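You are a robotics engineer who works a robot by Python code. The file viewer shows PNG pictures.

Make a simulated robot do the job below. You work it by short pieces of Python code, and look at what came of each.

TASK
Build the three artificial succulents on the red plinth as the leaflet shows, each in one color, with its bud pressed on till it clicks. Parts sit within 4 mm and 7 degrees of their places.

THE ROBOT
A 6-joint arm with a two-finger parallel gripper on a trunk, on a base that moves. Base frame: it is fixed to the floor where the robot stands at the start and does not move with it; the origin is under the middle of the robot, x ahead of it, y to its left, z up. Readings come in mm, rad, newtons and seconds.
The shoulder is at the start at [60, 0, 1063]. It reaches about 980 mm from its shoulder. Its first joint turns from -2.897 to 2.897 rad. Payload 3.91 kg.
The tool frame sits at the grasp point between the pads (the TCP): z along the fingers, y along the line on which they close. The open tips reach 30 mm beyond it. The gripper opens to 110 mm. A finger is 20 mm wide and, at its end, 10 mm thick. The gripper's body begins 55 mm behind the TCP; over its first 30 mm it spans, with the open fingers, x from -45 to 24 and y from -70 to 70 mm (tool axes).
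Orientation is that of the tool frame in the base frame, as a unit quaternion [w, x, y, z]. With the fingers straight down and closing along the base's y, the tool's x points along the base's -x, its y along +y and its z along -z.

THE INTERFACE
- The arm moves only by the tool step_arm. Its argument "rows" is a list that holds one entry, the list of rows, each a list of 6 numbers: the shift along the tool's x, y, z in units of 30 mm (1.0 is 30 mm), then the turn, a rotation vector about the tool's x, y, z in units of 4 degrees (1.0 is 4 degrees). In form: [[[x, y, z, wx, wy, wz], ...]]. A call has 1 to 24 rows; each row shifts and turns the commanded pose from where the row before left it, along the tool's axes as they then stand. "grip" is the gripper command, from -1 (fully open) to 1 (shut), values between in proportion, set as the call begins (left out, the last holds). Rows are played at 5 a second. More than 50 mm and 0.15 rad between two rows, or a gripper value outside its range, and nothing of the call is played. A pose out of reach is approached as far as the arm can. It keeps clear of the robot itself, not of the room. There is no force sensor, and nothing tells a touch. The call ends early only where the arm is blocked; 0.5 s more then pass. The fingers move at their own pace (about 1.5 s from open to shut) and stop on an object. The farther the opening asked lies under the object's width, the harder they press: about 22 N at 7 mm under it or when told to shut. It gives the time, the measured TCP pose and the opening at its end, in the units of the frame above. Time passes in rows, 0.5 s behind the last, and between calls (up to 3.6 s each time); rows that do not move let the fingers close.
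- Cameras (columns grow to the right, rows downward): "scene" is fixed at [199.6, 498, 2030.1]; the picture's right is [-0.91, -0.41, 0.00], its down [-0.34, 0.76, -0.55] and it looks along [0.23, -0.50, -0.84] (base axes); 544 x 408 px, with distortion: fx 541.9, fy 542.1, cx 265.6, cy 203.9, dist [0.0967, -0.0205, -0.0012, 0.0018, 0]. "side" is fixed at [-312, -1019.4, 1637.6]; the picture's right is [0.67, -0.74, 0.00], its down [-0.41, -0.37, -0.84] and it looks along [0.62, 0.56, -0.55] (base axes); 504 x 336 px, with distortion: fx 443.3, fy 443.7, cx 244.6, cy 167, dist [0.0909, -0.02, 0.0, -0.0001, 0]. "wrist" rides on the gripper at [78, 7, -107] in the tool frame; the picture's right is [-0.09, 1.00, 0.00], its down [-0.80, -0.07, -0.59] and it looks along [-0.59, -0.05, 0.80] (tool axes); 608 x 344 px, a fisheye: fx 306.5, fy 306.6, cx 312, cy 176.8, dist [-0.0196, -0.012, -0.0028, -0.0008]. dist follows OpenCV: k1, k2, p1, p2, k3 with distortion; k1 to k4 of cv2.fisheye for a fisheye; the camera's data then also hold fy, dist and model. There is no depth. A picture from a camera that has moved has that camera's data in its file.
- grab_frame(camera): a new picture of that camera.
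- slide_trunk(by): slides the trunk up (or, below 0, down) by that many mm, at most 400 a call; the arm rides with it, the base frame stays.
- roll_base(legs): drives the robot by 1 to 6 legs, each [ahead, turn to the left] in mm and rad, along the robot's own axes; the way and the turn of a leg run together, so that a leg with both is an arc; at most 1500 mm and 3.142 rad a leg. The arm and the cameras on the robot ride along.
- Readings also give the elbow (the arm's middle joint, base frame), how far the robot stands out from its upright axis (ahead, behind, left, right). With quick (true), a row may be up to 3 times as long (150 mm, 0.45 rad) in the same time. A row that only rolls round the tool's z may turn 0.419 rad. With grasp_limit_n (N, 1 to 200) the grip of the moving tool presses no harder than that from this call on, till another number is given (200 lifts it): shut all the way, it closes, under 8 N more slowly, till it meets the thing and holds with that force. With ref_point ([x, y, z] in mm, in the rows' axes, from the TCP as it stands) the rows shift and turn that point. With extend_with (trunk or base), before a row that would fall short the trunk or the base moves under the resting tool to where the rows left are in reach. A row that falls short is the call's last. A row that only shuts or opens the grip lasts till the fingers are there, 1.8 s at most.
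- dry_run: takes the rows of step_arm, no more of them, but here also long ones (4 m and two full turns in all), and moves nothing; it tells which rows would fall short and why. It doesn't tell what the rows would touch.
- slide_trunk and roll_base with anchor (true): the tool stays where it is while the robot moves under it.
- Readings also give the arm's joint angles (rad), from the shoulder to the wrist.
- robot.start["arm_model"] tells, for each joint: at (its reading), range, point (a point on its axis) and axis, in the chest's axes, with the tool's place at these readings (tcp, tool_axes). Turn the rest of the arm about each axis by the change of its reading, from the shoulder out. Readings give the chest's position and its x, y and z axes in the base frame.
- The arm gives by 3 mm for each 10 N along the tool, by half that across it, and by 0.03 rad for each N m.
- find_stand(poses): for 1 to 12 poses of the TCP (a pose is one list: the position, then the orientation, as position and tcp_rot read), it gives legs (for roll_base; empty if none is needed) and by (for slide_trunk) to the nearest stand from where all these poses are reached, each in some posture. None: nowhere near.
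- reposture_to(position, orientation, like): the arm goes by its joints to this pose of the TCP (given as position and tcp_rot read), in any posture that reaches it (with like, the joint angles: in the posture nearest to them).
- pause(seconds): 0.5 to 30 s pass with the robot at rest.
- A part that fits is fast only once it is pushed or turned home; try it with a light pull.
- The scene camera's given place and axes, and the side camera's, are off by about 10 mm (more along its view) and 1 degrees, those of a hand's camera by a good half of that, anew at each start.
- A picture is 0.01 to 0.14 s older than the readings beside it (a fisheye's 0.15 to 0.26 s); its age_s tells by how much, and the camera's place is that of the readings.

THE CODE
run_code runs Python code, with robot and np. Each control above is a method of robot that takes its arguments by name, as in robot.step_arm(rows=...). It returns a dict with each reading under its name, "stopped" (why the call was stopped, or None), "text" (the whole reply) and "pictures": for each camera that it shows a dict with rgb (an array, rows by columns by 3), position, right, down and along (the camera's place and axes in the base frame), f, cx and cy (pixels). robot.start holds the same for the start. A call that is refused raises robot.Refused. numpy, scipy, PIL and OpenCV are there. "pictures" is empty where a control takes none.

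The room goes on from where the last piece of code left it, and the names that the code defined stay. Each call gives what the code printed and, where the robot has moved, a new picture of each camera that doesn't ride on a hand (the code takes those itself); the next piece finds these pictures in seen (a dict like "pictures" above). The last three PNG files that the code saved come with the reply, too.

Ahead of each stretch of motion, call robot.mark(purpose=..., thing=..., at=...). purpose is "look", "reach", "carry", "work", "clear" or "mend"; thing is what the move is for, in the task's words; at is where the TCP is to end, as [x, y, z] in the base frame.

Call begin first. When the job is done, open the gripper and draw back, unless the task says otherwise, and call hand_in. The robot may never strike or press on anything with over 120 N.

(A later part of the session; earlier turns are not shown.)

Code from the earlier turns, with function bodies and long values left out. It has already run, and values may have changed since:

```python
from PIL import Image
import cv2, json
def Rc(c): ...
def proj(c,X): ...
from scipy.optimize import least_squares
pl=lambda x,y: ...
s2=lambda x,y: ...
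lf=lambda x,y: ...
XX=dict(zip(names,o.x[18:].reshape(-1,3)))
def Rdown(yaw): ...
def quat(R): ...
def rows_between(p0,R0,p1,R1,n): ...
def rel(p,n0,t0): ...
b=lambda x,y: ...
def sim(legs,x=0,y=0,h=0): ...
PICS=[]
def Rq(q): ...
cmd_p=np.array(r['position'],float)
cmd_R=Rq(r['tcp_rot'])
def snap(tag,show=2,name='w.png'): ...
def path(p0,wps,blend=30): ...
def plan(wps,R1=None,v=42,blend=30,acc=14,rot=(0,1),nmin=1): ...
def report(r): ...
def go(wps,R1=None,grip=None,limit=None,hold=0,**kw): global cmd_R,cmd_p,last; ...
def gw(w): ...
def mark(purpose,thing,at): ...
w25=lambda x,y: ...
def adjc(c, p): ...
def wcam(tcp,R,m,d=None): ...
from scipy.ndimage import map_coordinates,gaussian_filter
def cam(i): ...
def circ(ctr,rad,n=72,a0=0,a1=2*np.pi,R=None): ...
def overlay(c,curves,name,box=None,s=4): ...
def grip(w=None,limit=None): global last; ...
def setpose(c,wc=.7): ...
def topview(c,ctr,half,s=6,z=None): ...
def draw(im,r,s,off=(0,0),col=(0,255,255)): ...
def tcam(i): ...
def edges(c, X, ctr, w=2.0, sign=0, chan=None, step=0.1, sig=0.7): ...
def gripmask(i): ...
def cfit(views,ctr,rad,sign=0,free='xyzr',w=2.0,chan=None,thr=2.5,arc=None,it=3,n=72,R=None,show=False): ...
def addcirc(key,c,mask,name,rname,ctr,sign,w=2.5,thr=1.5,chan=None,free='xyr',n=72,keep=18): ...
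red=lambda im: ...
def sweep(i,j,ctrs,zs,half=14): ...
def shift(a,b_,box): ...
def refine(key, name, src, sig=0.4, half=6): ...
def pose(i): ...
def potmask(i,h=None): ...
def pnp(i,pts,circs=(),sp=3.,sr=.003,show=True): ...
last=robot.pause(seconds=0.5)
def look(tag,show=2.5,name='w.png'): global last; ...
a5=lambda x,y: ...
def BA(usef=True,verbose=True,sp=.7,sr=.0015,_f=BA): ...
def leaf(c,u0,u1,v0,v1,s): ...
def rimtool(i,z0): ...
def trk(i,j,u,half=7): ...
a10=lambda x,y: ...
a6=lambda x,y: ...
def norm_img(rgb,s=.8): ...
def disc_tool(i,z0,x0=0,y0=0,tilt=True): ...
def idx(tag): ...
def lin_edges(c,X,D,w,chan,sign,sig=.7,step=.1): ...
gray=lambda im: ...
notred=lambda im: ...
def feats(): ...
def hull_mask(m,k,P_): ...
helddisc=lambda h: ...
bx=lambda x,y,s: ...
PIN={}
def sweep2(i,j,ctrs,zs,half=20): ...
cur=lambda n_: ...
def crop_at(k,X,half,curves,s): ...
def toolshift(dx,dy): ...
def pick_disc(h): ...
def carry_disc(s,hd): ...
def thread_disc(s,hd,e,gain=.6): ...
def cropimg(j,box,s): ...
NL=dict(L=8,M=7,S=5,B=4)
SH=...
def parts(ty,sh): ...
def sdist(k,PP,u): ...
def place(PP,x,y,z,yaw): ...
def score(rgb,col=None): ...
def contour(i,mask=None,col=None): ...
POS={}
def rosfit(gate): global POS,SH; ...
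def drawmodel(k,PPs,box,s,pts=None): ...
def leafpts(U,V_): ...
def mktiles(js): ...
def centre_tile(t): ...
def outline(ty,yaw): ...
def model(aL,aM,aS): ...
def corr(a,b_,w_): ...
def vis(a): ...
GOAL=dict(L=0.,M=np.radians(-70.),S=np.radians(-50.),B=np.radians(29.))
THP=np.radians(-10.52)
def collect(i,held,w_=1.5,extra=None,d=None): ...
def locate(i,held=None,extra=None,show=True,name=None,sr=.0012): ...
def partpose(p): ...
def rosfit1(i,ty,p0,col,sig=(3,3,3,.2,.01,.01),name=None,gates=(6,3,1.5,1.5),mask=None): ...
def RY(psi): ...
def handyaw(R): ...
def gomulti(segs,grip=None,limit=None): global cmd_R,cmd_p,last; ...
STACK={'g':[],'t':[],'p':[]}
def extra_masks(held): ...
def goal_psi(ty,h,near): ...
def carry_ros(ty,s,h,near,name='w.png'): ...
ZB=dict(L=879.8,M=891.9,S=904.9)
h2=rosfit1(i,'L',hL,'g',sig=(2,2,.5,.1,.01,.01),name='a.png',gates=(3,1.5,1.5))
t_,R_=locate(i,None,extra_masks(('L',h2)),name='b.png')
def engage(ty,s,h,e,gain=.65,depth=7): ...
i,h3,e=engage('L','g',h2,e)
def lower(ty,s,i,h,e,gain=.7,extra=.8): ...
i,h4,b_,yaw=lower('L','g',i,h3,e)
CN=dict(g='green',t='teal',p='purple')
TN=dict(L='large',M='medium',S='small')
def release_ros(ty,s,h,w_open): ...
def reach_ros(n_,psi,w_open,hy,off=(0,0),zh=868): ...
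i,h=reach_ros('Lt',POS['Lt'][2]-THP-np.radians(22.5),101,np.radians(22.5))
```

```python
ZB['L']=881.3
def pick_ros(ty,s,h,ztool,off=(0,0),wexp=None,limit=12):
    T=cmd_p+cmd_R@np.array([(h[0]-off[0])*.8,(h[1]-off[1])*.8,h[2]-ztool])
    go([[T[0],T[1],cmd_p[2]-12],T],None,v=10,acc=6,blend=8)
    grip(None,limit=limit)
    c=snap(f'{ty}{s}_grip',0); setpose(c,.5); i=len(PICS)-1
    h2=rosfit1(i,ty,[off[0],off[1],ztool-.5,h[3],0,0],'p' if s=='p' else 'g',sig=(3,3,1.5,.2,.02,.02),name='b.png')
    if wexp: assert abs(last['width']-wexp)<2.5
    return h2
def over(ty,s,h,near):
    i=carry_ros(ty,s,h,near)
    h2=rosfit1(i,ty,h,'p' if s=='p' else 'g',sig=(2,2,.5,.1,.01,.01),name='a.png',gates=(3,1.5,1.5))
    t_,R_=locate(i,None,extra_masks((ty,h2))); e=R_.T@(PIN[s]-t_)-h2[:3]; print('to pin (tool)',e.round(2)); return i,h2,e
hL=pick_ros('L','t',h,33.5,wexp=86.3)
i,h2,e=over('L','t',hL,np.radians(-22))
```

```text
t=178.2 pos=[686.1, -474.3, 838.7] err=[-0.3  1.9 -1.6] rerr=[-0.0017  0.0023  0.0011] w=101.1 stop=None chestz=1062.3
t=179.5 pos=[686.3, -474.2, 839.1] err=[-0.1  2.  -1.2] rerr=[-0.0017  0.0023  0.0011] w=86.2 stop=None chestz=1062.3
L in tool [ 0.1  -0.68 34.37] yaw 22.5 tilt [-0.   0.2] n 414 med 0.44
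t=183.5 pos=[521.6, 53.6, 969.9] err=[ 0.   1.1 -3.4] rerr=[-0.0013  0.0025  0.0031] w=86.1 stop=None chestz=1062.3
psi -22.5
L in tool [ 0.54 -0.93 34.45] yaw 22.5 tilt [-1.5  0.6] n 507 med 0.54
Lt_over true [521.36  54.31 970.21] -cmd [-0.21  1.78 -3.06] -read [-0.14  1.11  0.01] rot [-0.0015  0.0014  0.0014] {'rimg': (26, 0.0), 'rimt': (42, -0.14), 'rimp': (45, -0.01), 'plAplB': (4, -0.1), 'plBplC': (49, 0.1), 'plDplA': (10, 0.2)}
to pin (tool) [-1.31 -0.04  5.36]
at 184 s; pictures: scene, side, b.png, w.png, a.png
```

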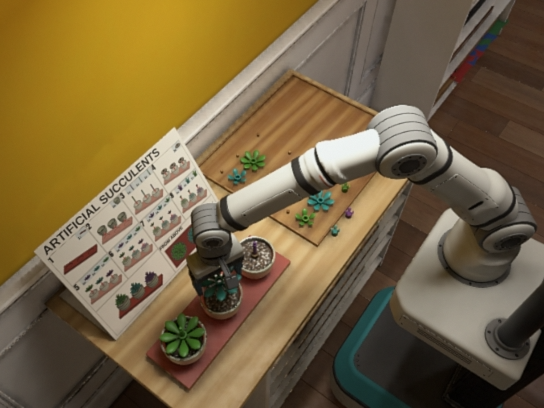

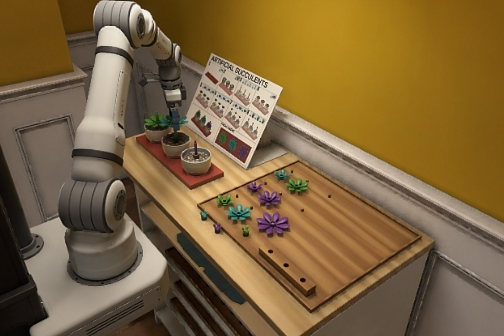

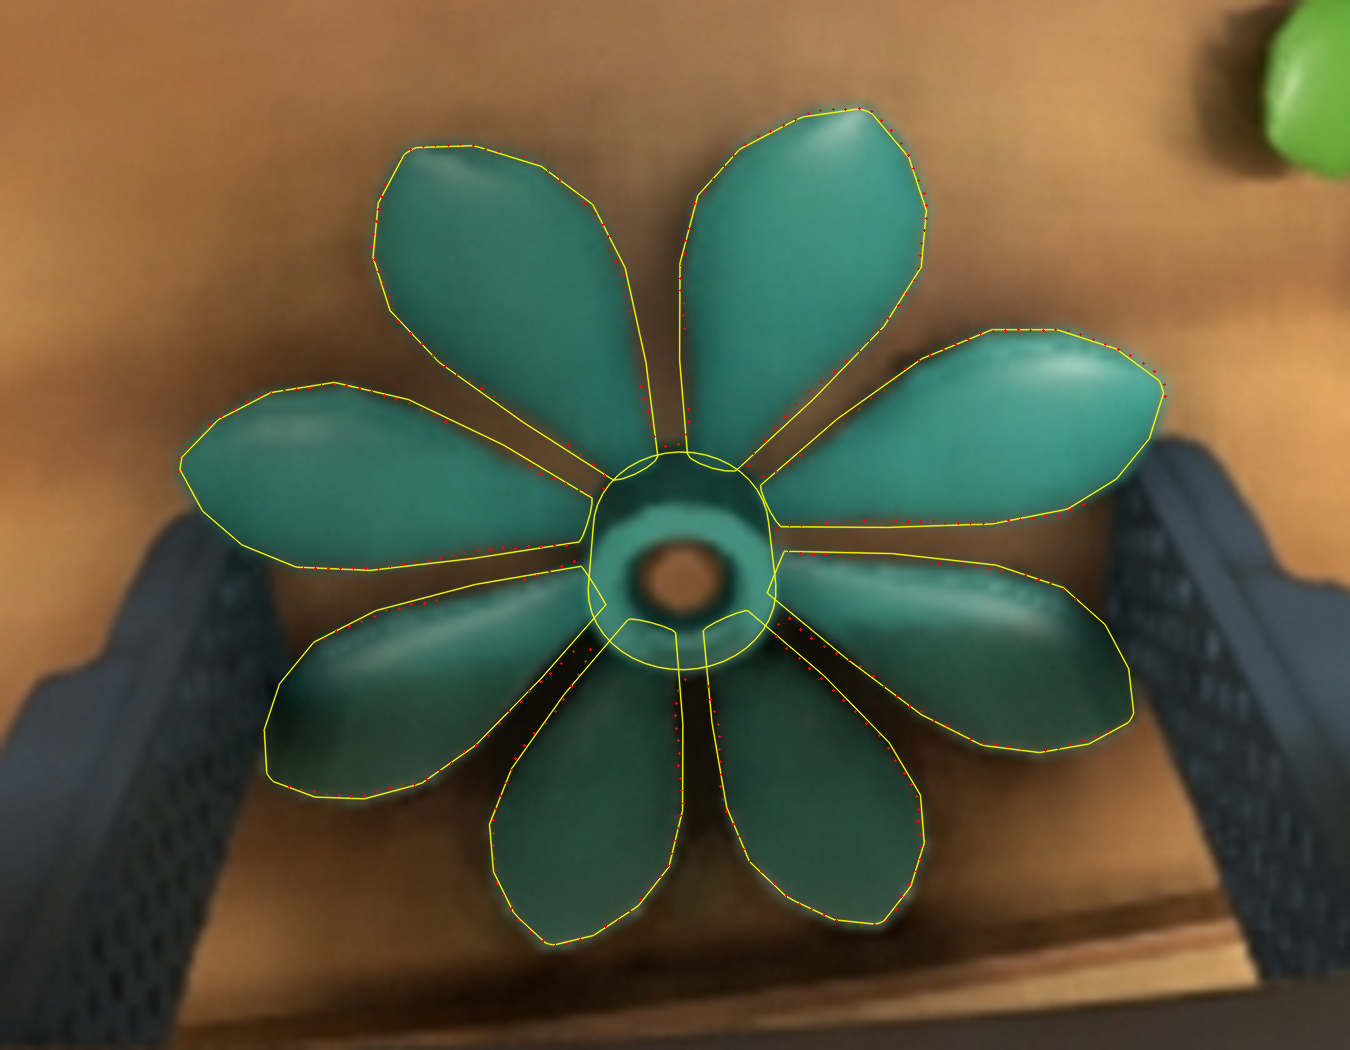

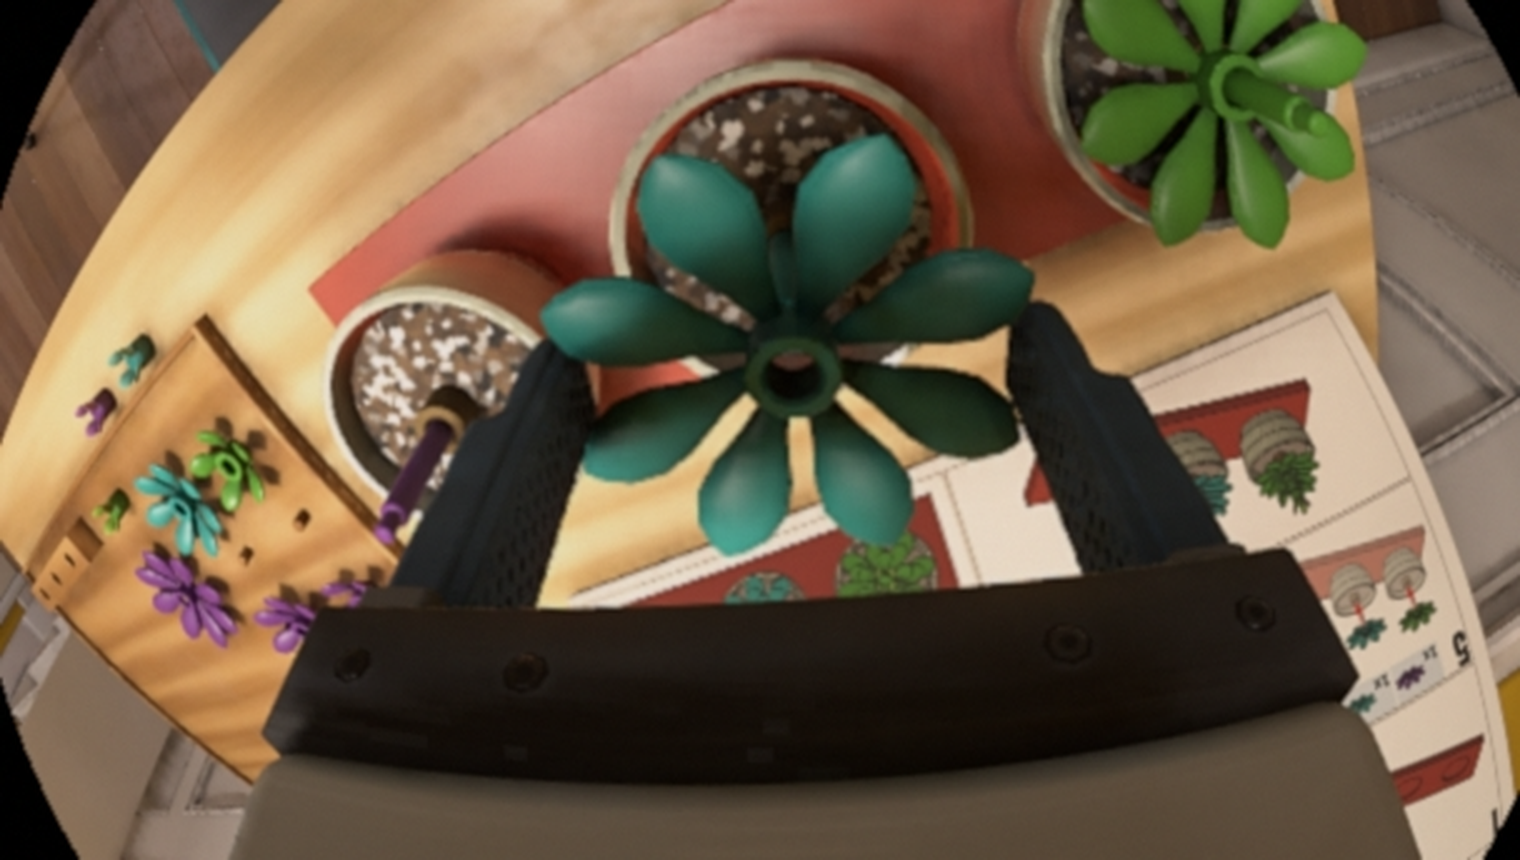

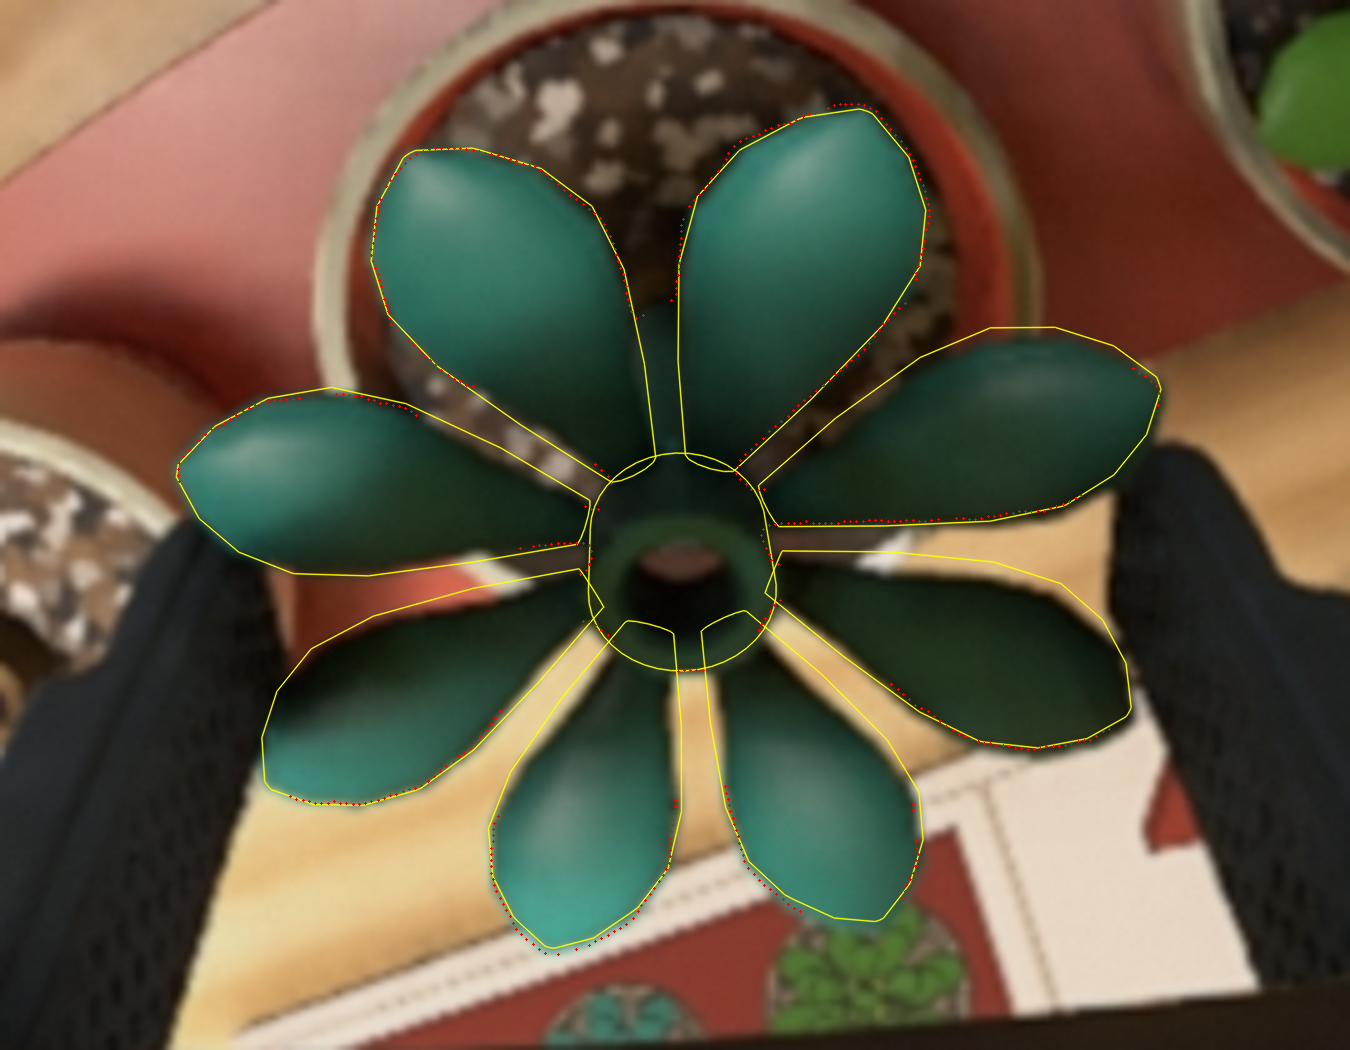

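```python
def thread(ty,s,h2,e):
    i,h3,e=engage(ty,s,h2,e)
    assert e[2]<-4.5 and np.hypot(*e[:2])<2.3 and abs(h3[2]-h2[2])<1.2 and np.abs(h3[4:]-h2[4:]).max()<.04
    return lower(ty,s,i,h3,e)
i,h4,b_,yaw=thread('L','t',h2,e)
```

```text
t=185.1 pos=[521.9, 53.5, 957.8] err=[-0.4  1.5 -3.1] rerr=[-0.0013  0.0025  0.0031] w=86.1 stop=None chestz=1062.3
L in tool [ 0.61 -0.91 33.99] yaw 22.6 tilt [-1.8  0.4] n 530 med 0.5
Lt_on true [521.84  54.31 958.52] -cmd [-0.44  2.26 -2.39] -read [-0.26  0.61  1.22] rot [-0.0017  0.0015  0.0013] {'rimg': (28, -0.0), 'rimt': (40, -0.15), 'rimp': (45, -0.01), 'plAplB': (4, 0.17), 'plBplC': (49, 0.1), 'plDplA': (9, 0.19)}
to pin (tool) [-0.97 -0.34 -5.87]
t=187.8 pos=[522.0, 52.7, 917.1] err=[-0.7  1.2  0.2] rerr=[ 0.     -0.      0.0031] w=86.3 stop=None chestz=1062.4
L in tool [ 0.43 -0.89 33.75] yaw 22.5 tilt [-1.8  0.5] n 673 med 0.54
Lt_down true [522.58  52.37 916.5 ] -cmd [-0.14  0.9  -0.38] -read [ 0.48 -0.33 -0.6 ] rot [-0.001   0.0005  0.001 ] {'rimg': (26, -0.0), 'rimt': (36, -0.01), 'rimp': (42, 0.01), 'plAplB': (4, 0.17), 'plBplC': (50, -0.06), 'plDplA': (20, 0.1)}
base [521.71  51.83 882.75] off [ 0.29 -1.59] yaw err -0.0
at 188 s; pictures: scene, side, w.png, a.png
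```

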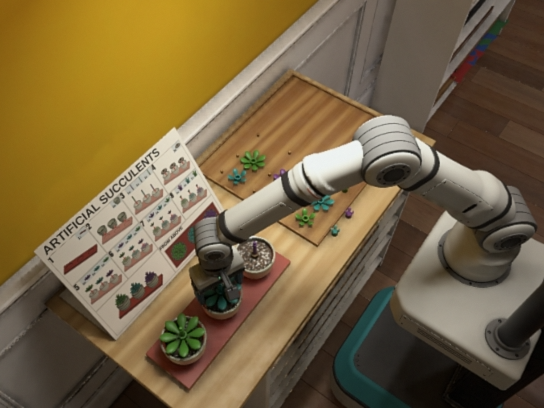

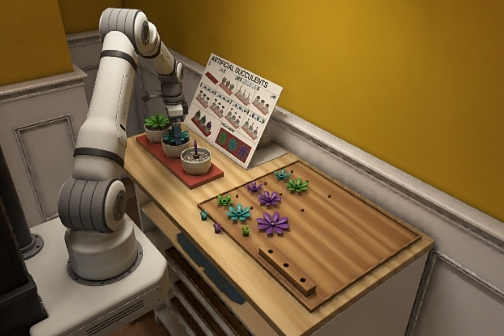

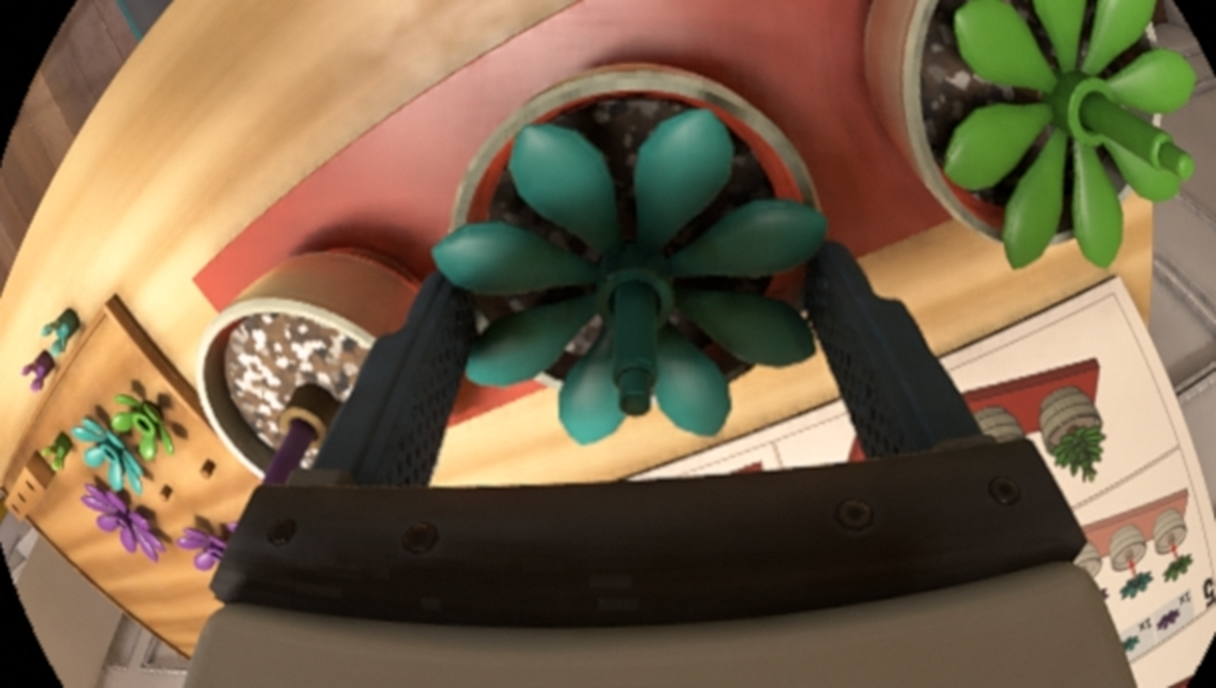

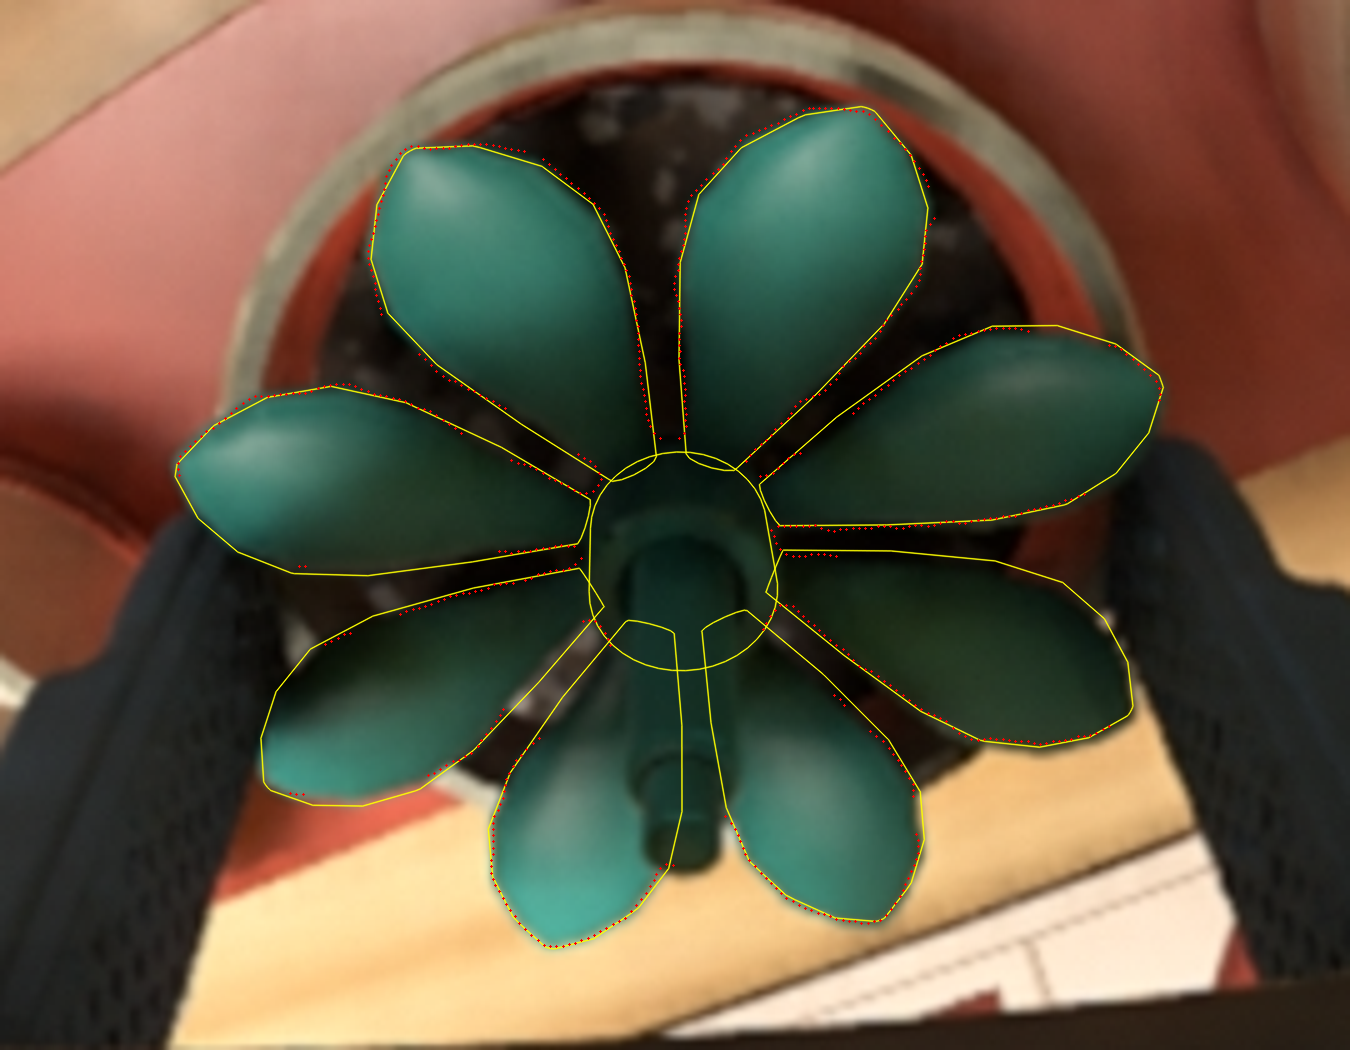

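```python
release_ros('L','t',h4,101)
i,h=reach_ros('Lp',POS['Lp'][2]-THP-np.radians(22.5),101,np.radians(22.5))
```

```text
t=188.9 pos=[522.0, 52.1, 914.0] err=[-0.7  0.6 -2.9] rerr=[ 0.     -0.      0.0031] w=100.8 stop=None chestz=1062.7
L in tool [ 0.19 -0.87 32.55] yaw 22.5 tilt [-0.9  0.2] n 735 med 0.62
Lt_rel true [522.65  52.42 914.67] -cmd [-0.07  0.94 -2.2 ] -read [0.65 0.32 0.67] rot [-0.0017  0.0004  0.0008] {'rimg': (25, -0.02), 'rimt': (33, -0.18), 'rimp': (43, -0.0), 'plAplB': (4, 0.06), 'plBplC': (50, -0.12), 'plDplA': (16, -0.0)}
released: base [522.    51.74 882.12] off [ 0.58 -1.68] yaw err 0.0
t=192.5 pos=[459.6, -431.4, 863.7] err=[-0.3  1.9 -4.3] rerr=[ 0.004  -0.002  -0.0001] w=100.8 stop=None chestz=1062.8
L in tool [-0.47 -1.88 59.13] yaw 23.0 tilt [0.9 0.7] n 718 med 0.48
at 193 s; pictures: scene, side, b.png, w.png, a.png
```

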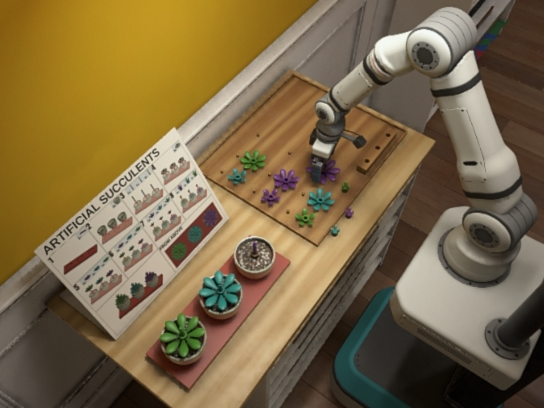

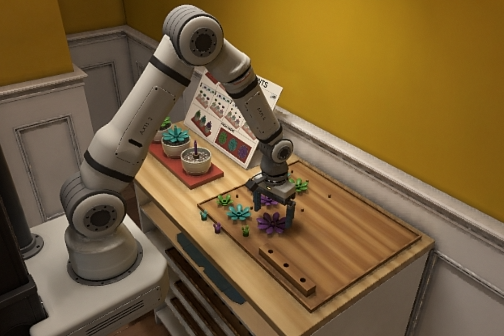

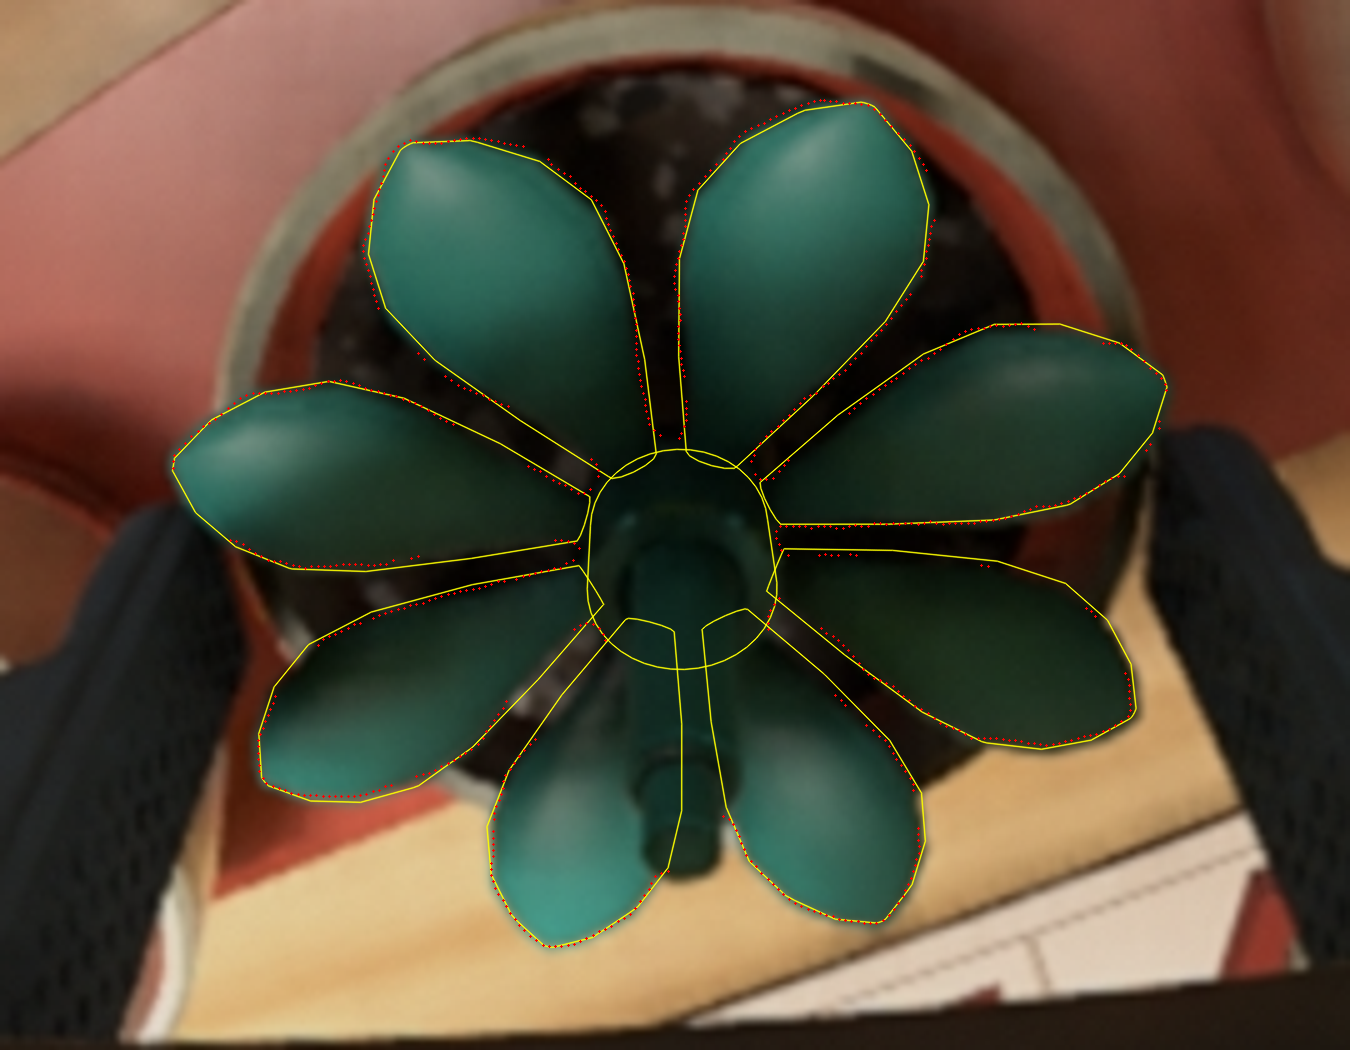

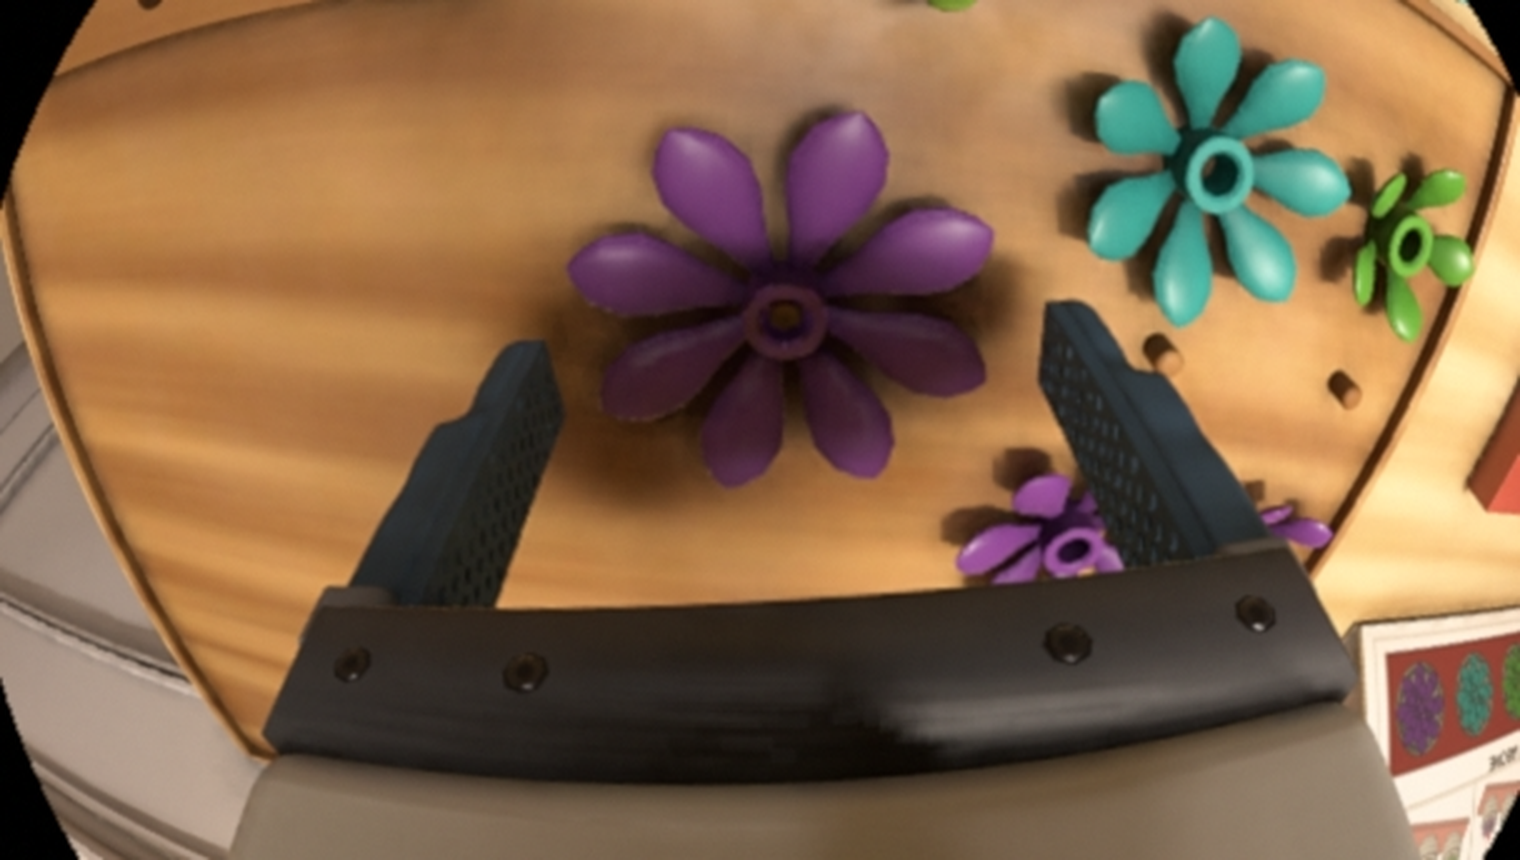

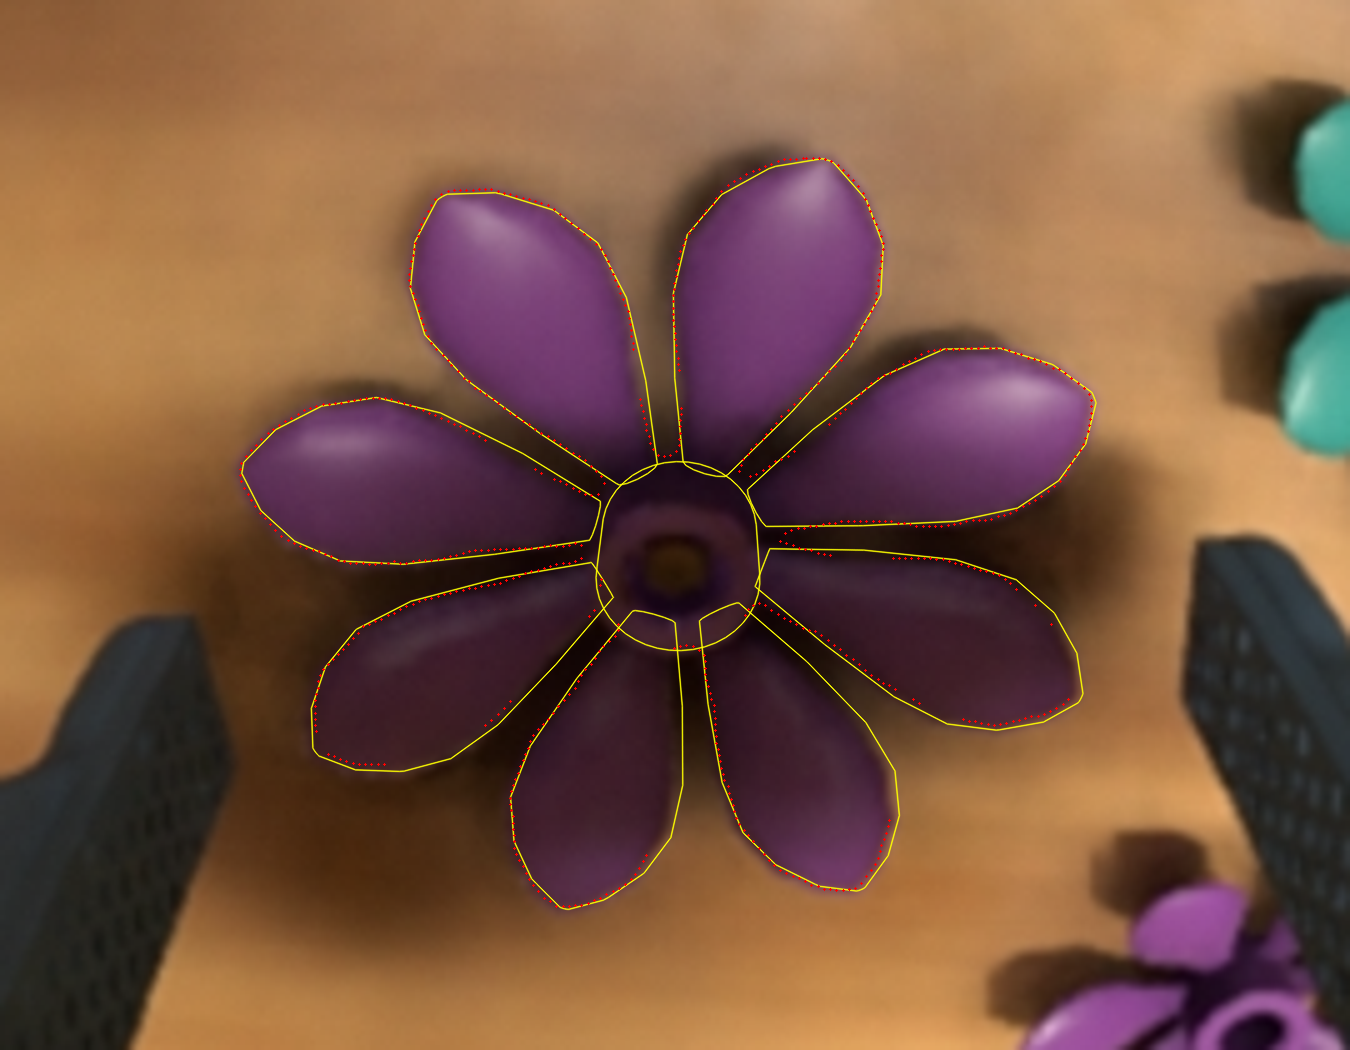

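```python
hL=pick_ros('L','p',h,33.5,off=(0,-.5),wexp=86.3)
i,h2,e=over('L','p',hL,np.radians(22))
```

```text
t=194.3 pos=[459.6, -433.0, 839.6] err=[-0.7  1.4 -2.8] rerr=[ 0.002  -0.004  -0.0001] w=100.8 stop=None chestz=1062.8
t=195.5 pos=[459.7, -433.5, 839.6] err=[-0.6  0.9 -2.8] rerr=[ 0.004  -0.002  -0.0001] w=85.5 stop=None chestz=1062.8
L in tool [ 0.08  0.16 34.8 ] yaw 22.4 tilt [0.5 0.9] n 716 med 0.51
t=198.8 pos=[497.4, -73.7, 969.3] err=[ 0.2  2.  -4.4] rerr=[-0.0002  0.002  -0.0039] w=85.6 stop=None chestz=1062.8
psi 22.6
L in tool [ 1.05  0.54 33.79] yaw 23.0 tilt [1.7 2.4] n 515 med 0.43
Lp_over true [497.73 -74.6  971.08] -cmd [ 0.5   1.12 -2.62] -read [ 0.43 -0.8   1.58] rot [ 0.0013  0.0019 -0.0033] {'rimg': (36, 0.18), 'rimt': (26, 0.12), 'rimp': (48, 0.0), 'plAplB': (25, 0.11), 'plBplC': (78, -0.08)}
to pin (tool) [-0.81 -0.53  6.89]
at 199 s; pictures: scene, side, b.png, w.png, a.png
```

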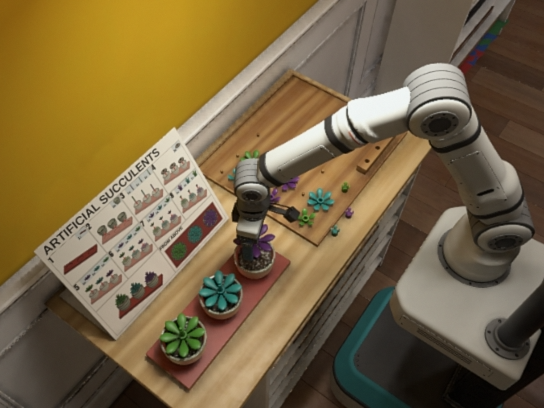

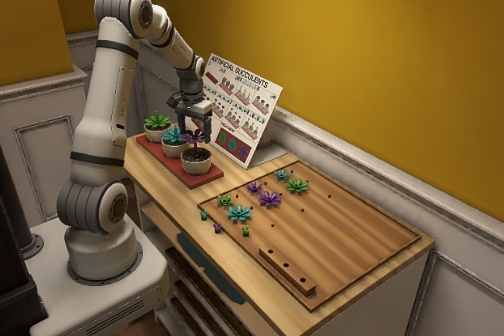

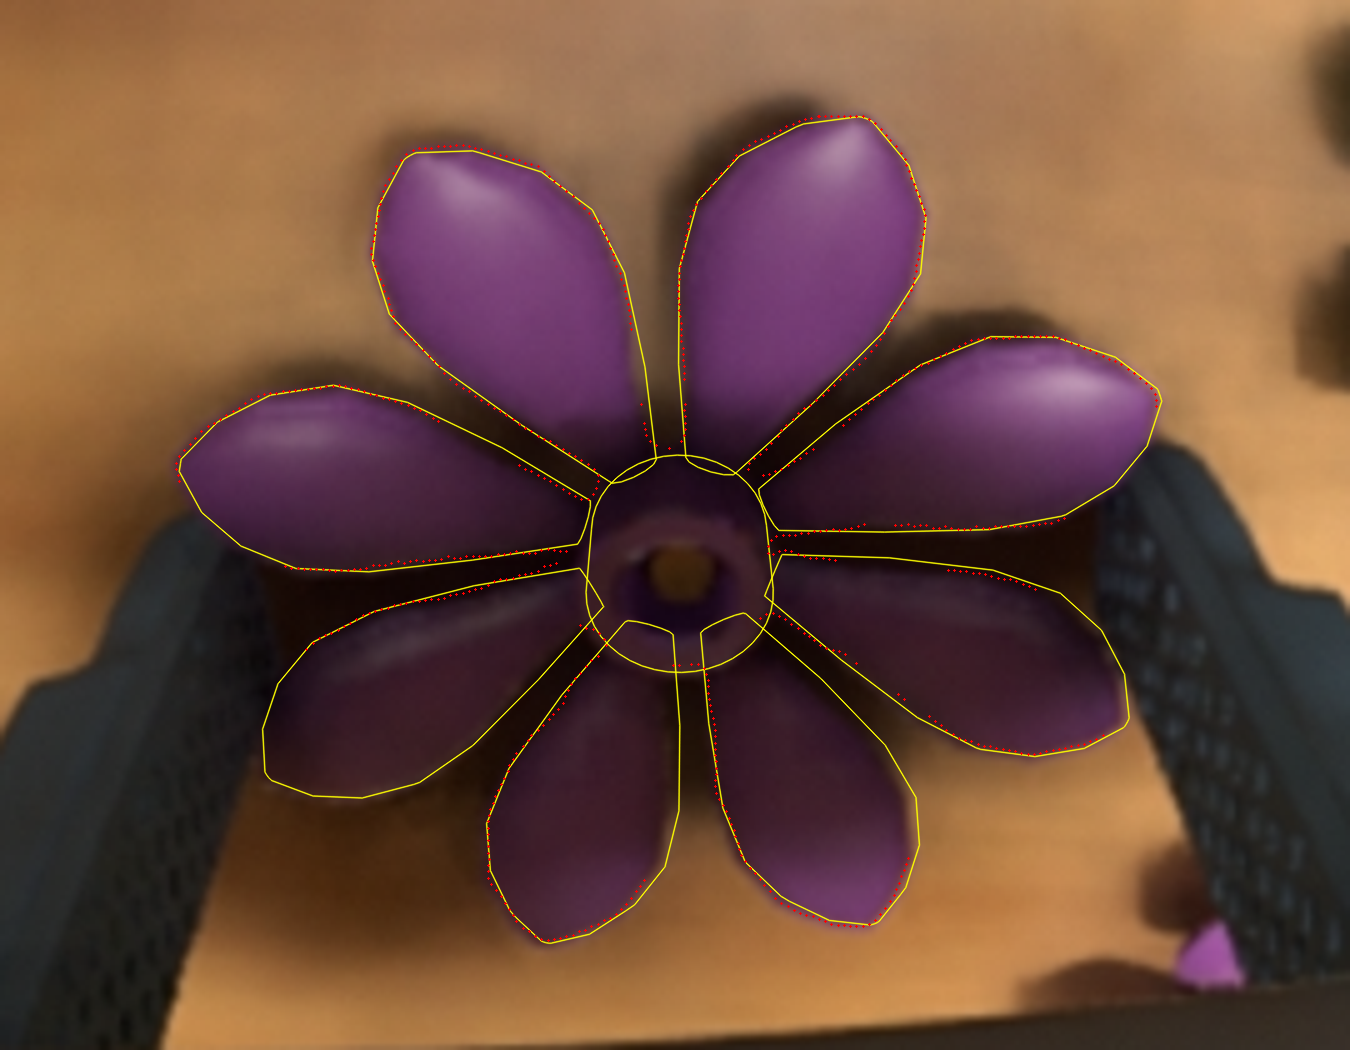

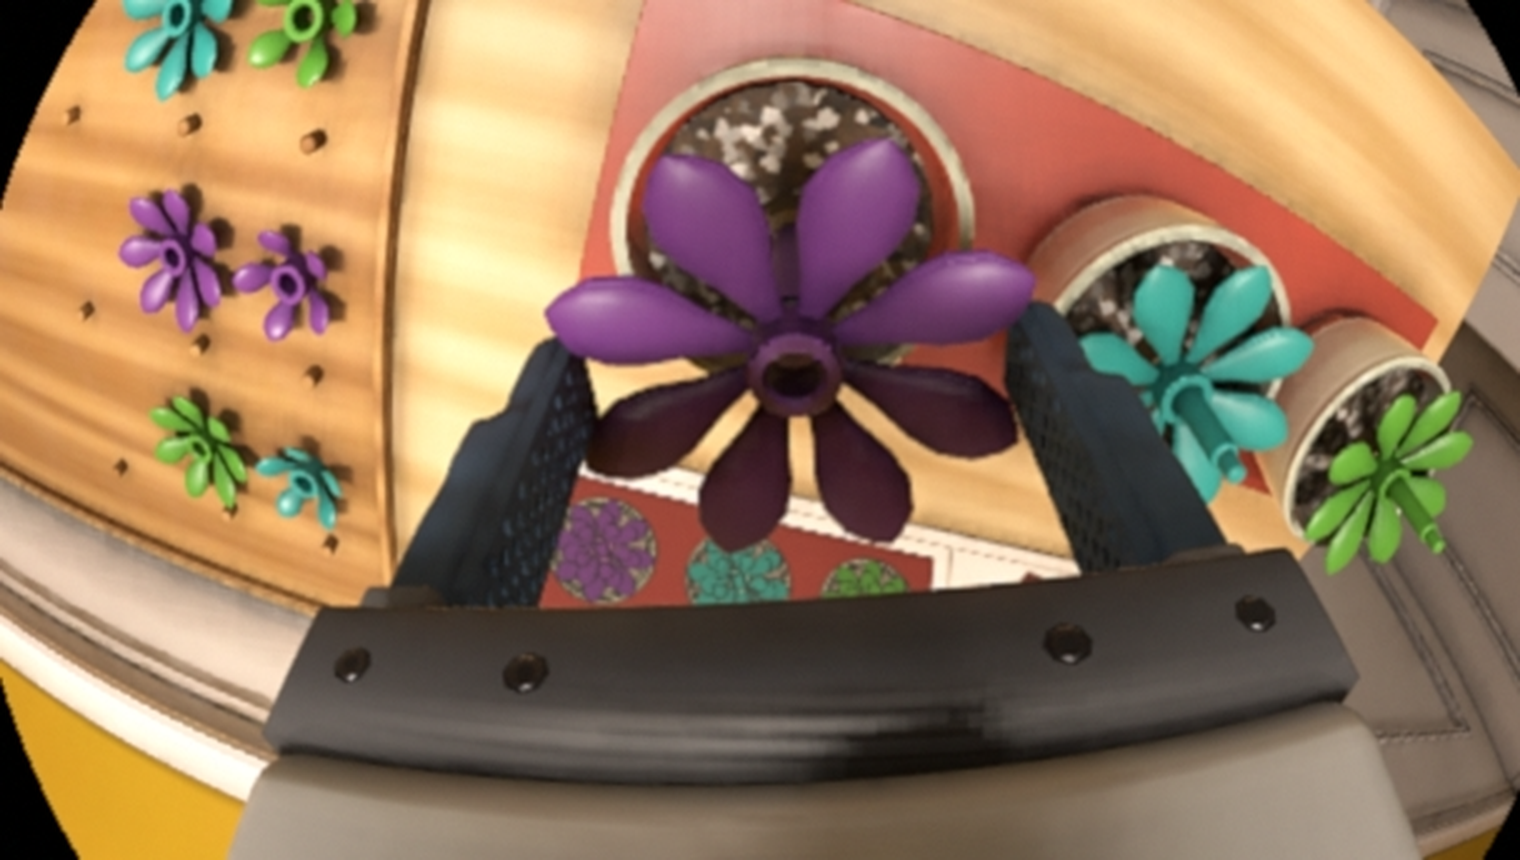

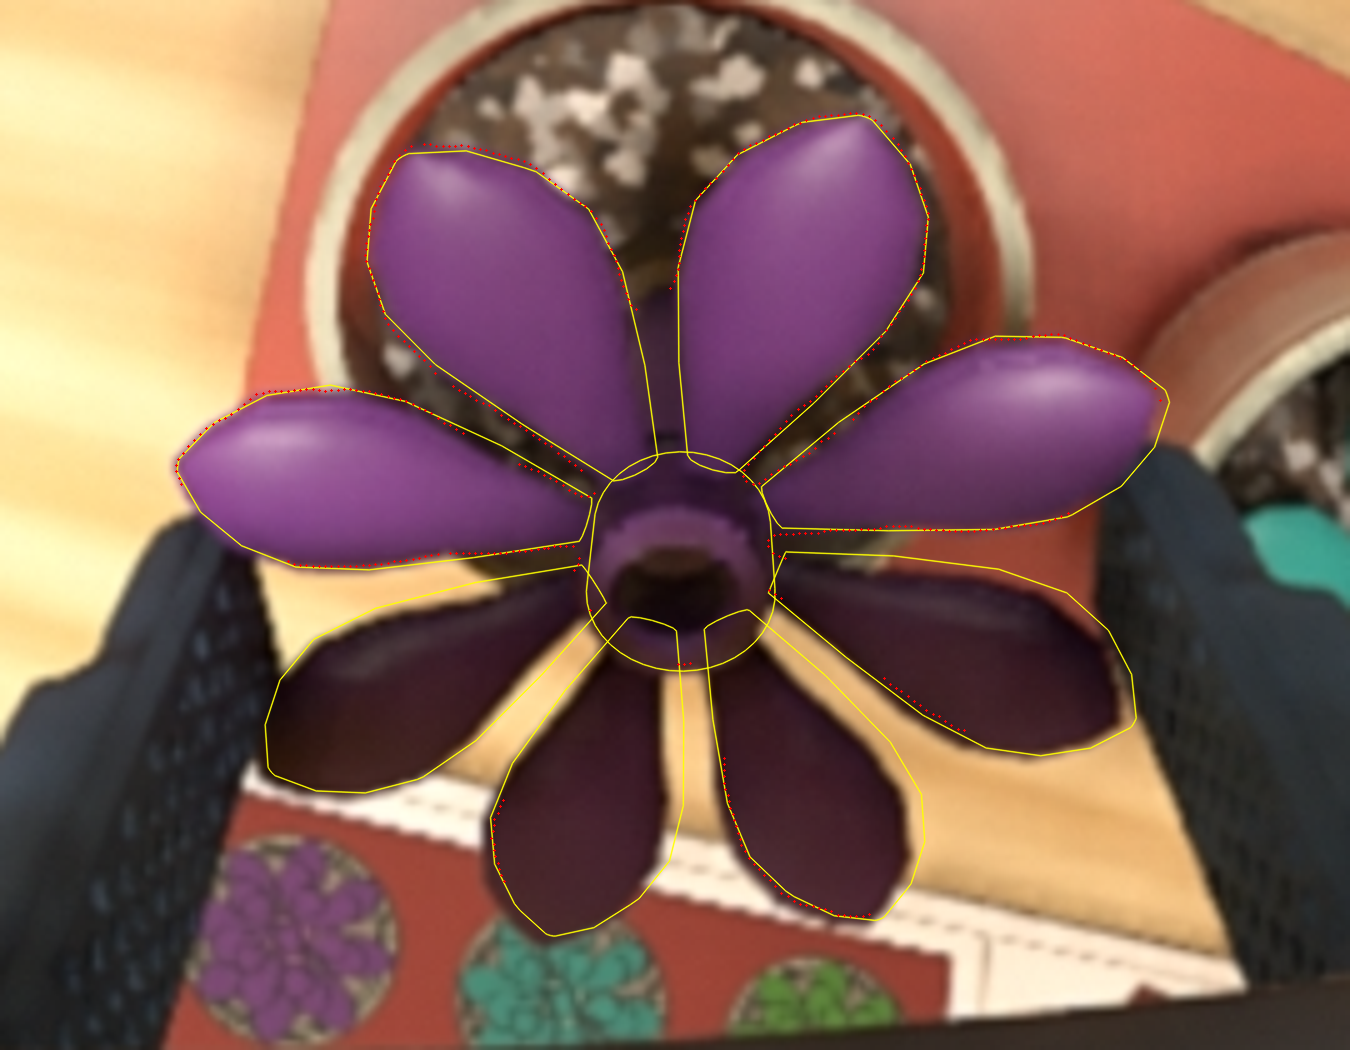

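```python
rosfit_col=rosfit1
def edgefit(i,PP,p0,sig,name=None,k=None,mask=None,ws=(2.5,1.5,1.2),label='',half=(135,105),zoom=5,extra=None):
    k=tcam(i) if k is None else k; m=gripmask(i) if mask is None else mask; p=np.r_[p0,0.]; pr=p.copy(); sig=np.r_[sig,.5]
    im=gaussian_filter(np.sqrt(PICS[i]['rgb'].astype(float)+4),(.6,.6,0)); mk=lambda p:PP@partpose(p)[1].T+p[:3]
    for w_ in ws:
        Q=mk(p); X=[];N=[];I=[]
        for a,P_ in enumerate(Q):
            U_=proj(k,P_); hl=cv2.convexHull(U_.astype(np.float32),clockwise=False)[:,0,:].astype(float); c=hl.mean(0)
            for u0,u1 in zip(hl,np.roll(hl,-1,0)):
                L=np.linalg.norm(u1-u0)
                if L<.3: continue
                n2=np.array([u1[1]-u0[1],u0[0]-u1[0]])/L; n2*=np.sign(n2@(u0-c)); n_=max(1,int(round(L/1.5)))
                for t in(np.arange(n_)+.5)/n_: X.append(u0+(u1-u0)*t);N.append(n2)
        X=np.array(X);N=np.array(N); ok=(sdist(k,Q,X+N*1.5)>1.2)&(X[:,1]>3)&(X[:,1]<340)&(X[:,0]>3)&(X[:,0]<604)
        ok&=m[np.clip(X[:,1].round().astype(int),0,343),np.clip(X[:,0].round().astype(int),0,607)]==0
        X,N=X[ok],N[ok]; s=np.arange(-w_,w_+.01,.1); U_=(X+N*p[6])[:,None,:]+s[None,:,None]*N[:,None,:]
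        f=np.stack([map_coordinates(im[...,ch],[U_[...,1],U_[...,0]],order=3,mode='nearest') for ch in range(3)],-1)
        g=np.sqrt((np.gradient(f,axis=1)**2*[.3,.6,.1]).sum(-1))*10; j=g.argmax(1); a=np.arange(len(X)); st=g[a,j]
        ok=(j>0)&(j<len(s)-1)&(st>.2); uu=U_[a,j][ok]; wt=np.clip(st[ok]/.6,.3,1)
        o=least_squares(lambda p:np.r_[(sdist(k,mk(p),uu)-p[6])/.5*wt,np.tile((p-pr)/sig/2,4)],p,loss='cauchy',x_scale=[1,1,1,.03,.03,.03,.3]); p=o.x
    print(label,'edge fit',p[:3].round(2),'yaw',round(np.degrees(p[3]),1),'tilt',np.degrees(p[4:6]).round(1),'infl',p[6].round(2),'n',len(uu),'med',round(np.median(np.abs(o.fun[:len(uu)]))*.5,2))
    if name:
        c0=proj(k,p[:3])[0]; Image.fromarray(drawmodel(k,[mk(p)],(int(c0[0])-half[0],max(0,int(c0[1])-half[1]),int(c0[0])+half[0],min(344,int(c0[1])+half[1])),zoom,uu)).save(name)
    return p[:6]
def rosfit1(i,ty,p0,col,sig=(3,3,3,.2,.01,.01),name=None,gates=(6,3,1.5,1.5),mask=None):
    p=np.array(p0,float)
    if len(gates)==4: p=rosfit_col(i,ty,p0,col,sig,None,gates,mask); p[4:]=0
    return edgefit(i,parts(ty,SH[ty]),p,sig,name,mask=mask,label=PICS[i]['tag'])
for tg in('Lg_grip','Lg_over','Lg_down','Lt_grip','Lt_over','Lt_down','Lp_grip'): hh=rosfit1(idx(tg),'L',[0,-.3,34,np.radians(22.5),0,0],None,sig=(2,2,2,.1,.02,.02),gates=())
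h2=rosfit1(i,'L',hh,'p',sig=(2,2,.5,.1,.01,.01),name='a.png',gates=())
t_,R_=pose(i); e=R_.T@(PIN['p']-t_)-h2[:3]; print(e.round(2))
```

```text
Lg_grip edge fit [ 1.18 -0.34 29.85] yaw 22.7 tilt [ 0.6 -0.2] infl -0.96 n 609 med 0.37
Lg_over edge fit [ 1.47 -0.58 29.77] yaw 22.6 tilt [0.2 0.2] infl -1.19 n 630 med 0.39
Lg_down edge fit [ 1.2  -0.7  30.33] yaw 22.5 tilt [-0.1  0.8] infl -0.66 n 558 med 0.34
Lt_grip edge fit [ 0.62 -0.53 32.26] yaw 22.6 tilt [ 0.1 -1. ] infl -0.75 n 613 med 0.34
Lt_over edge fit [ 1.41 -0.7  31.47] yaw 22.6 tilt [-0.1  0. ] infl -1.19 n 619 med 0.37
Lt_down edge fit [ 1.08 -0.78 32.11] yaw 22.5 tilt [-0.5  0.7] infl -0.61 n 578 med 0.35
Lp_grip edge fit [ 0.47 -0.28 32.98] yaw 21.8 tilt [-1.   0.8] infl -0.91 n 613 med 0.35
Lp_over edge fit [ 0.92 -0.37 32.59] yaw 21.8 tilt [-0.3  1. ] infl -1.2 n 598 med 0.33
[-0.69  0.38  8.08]
at 199 s; pictures: a.png
```

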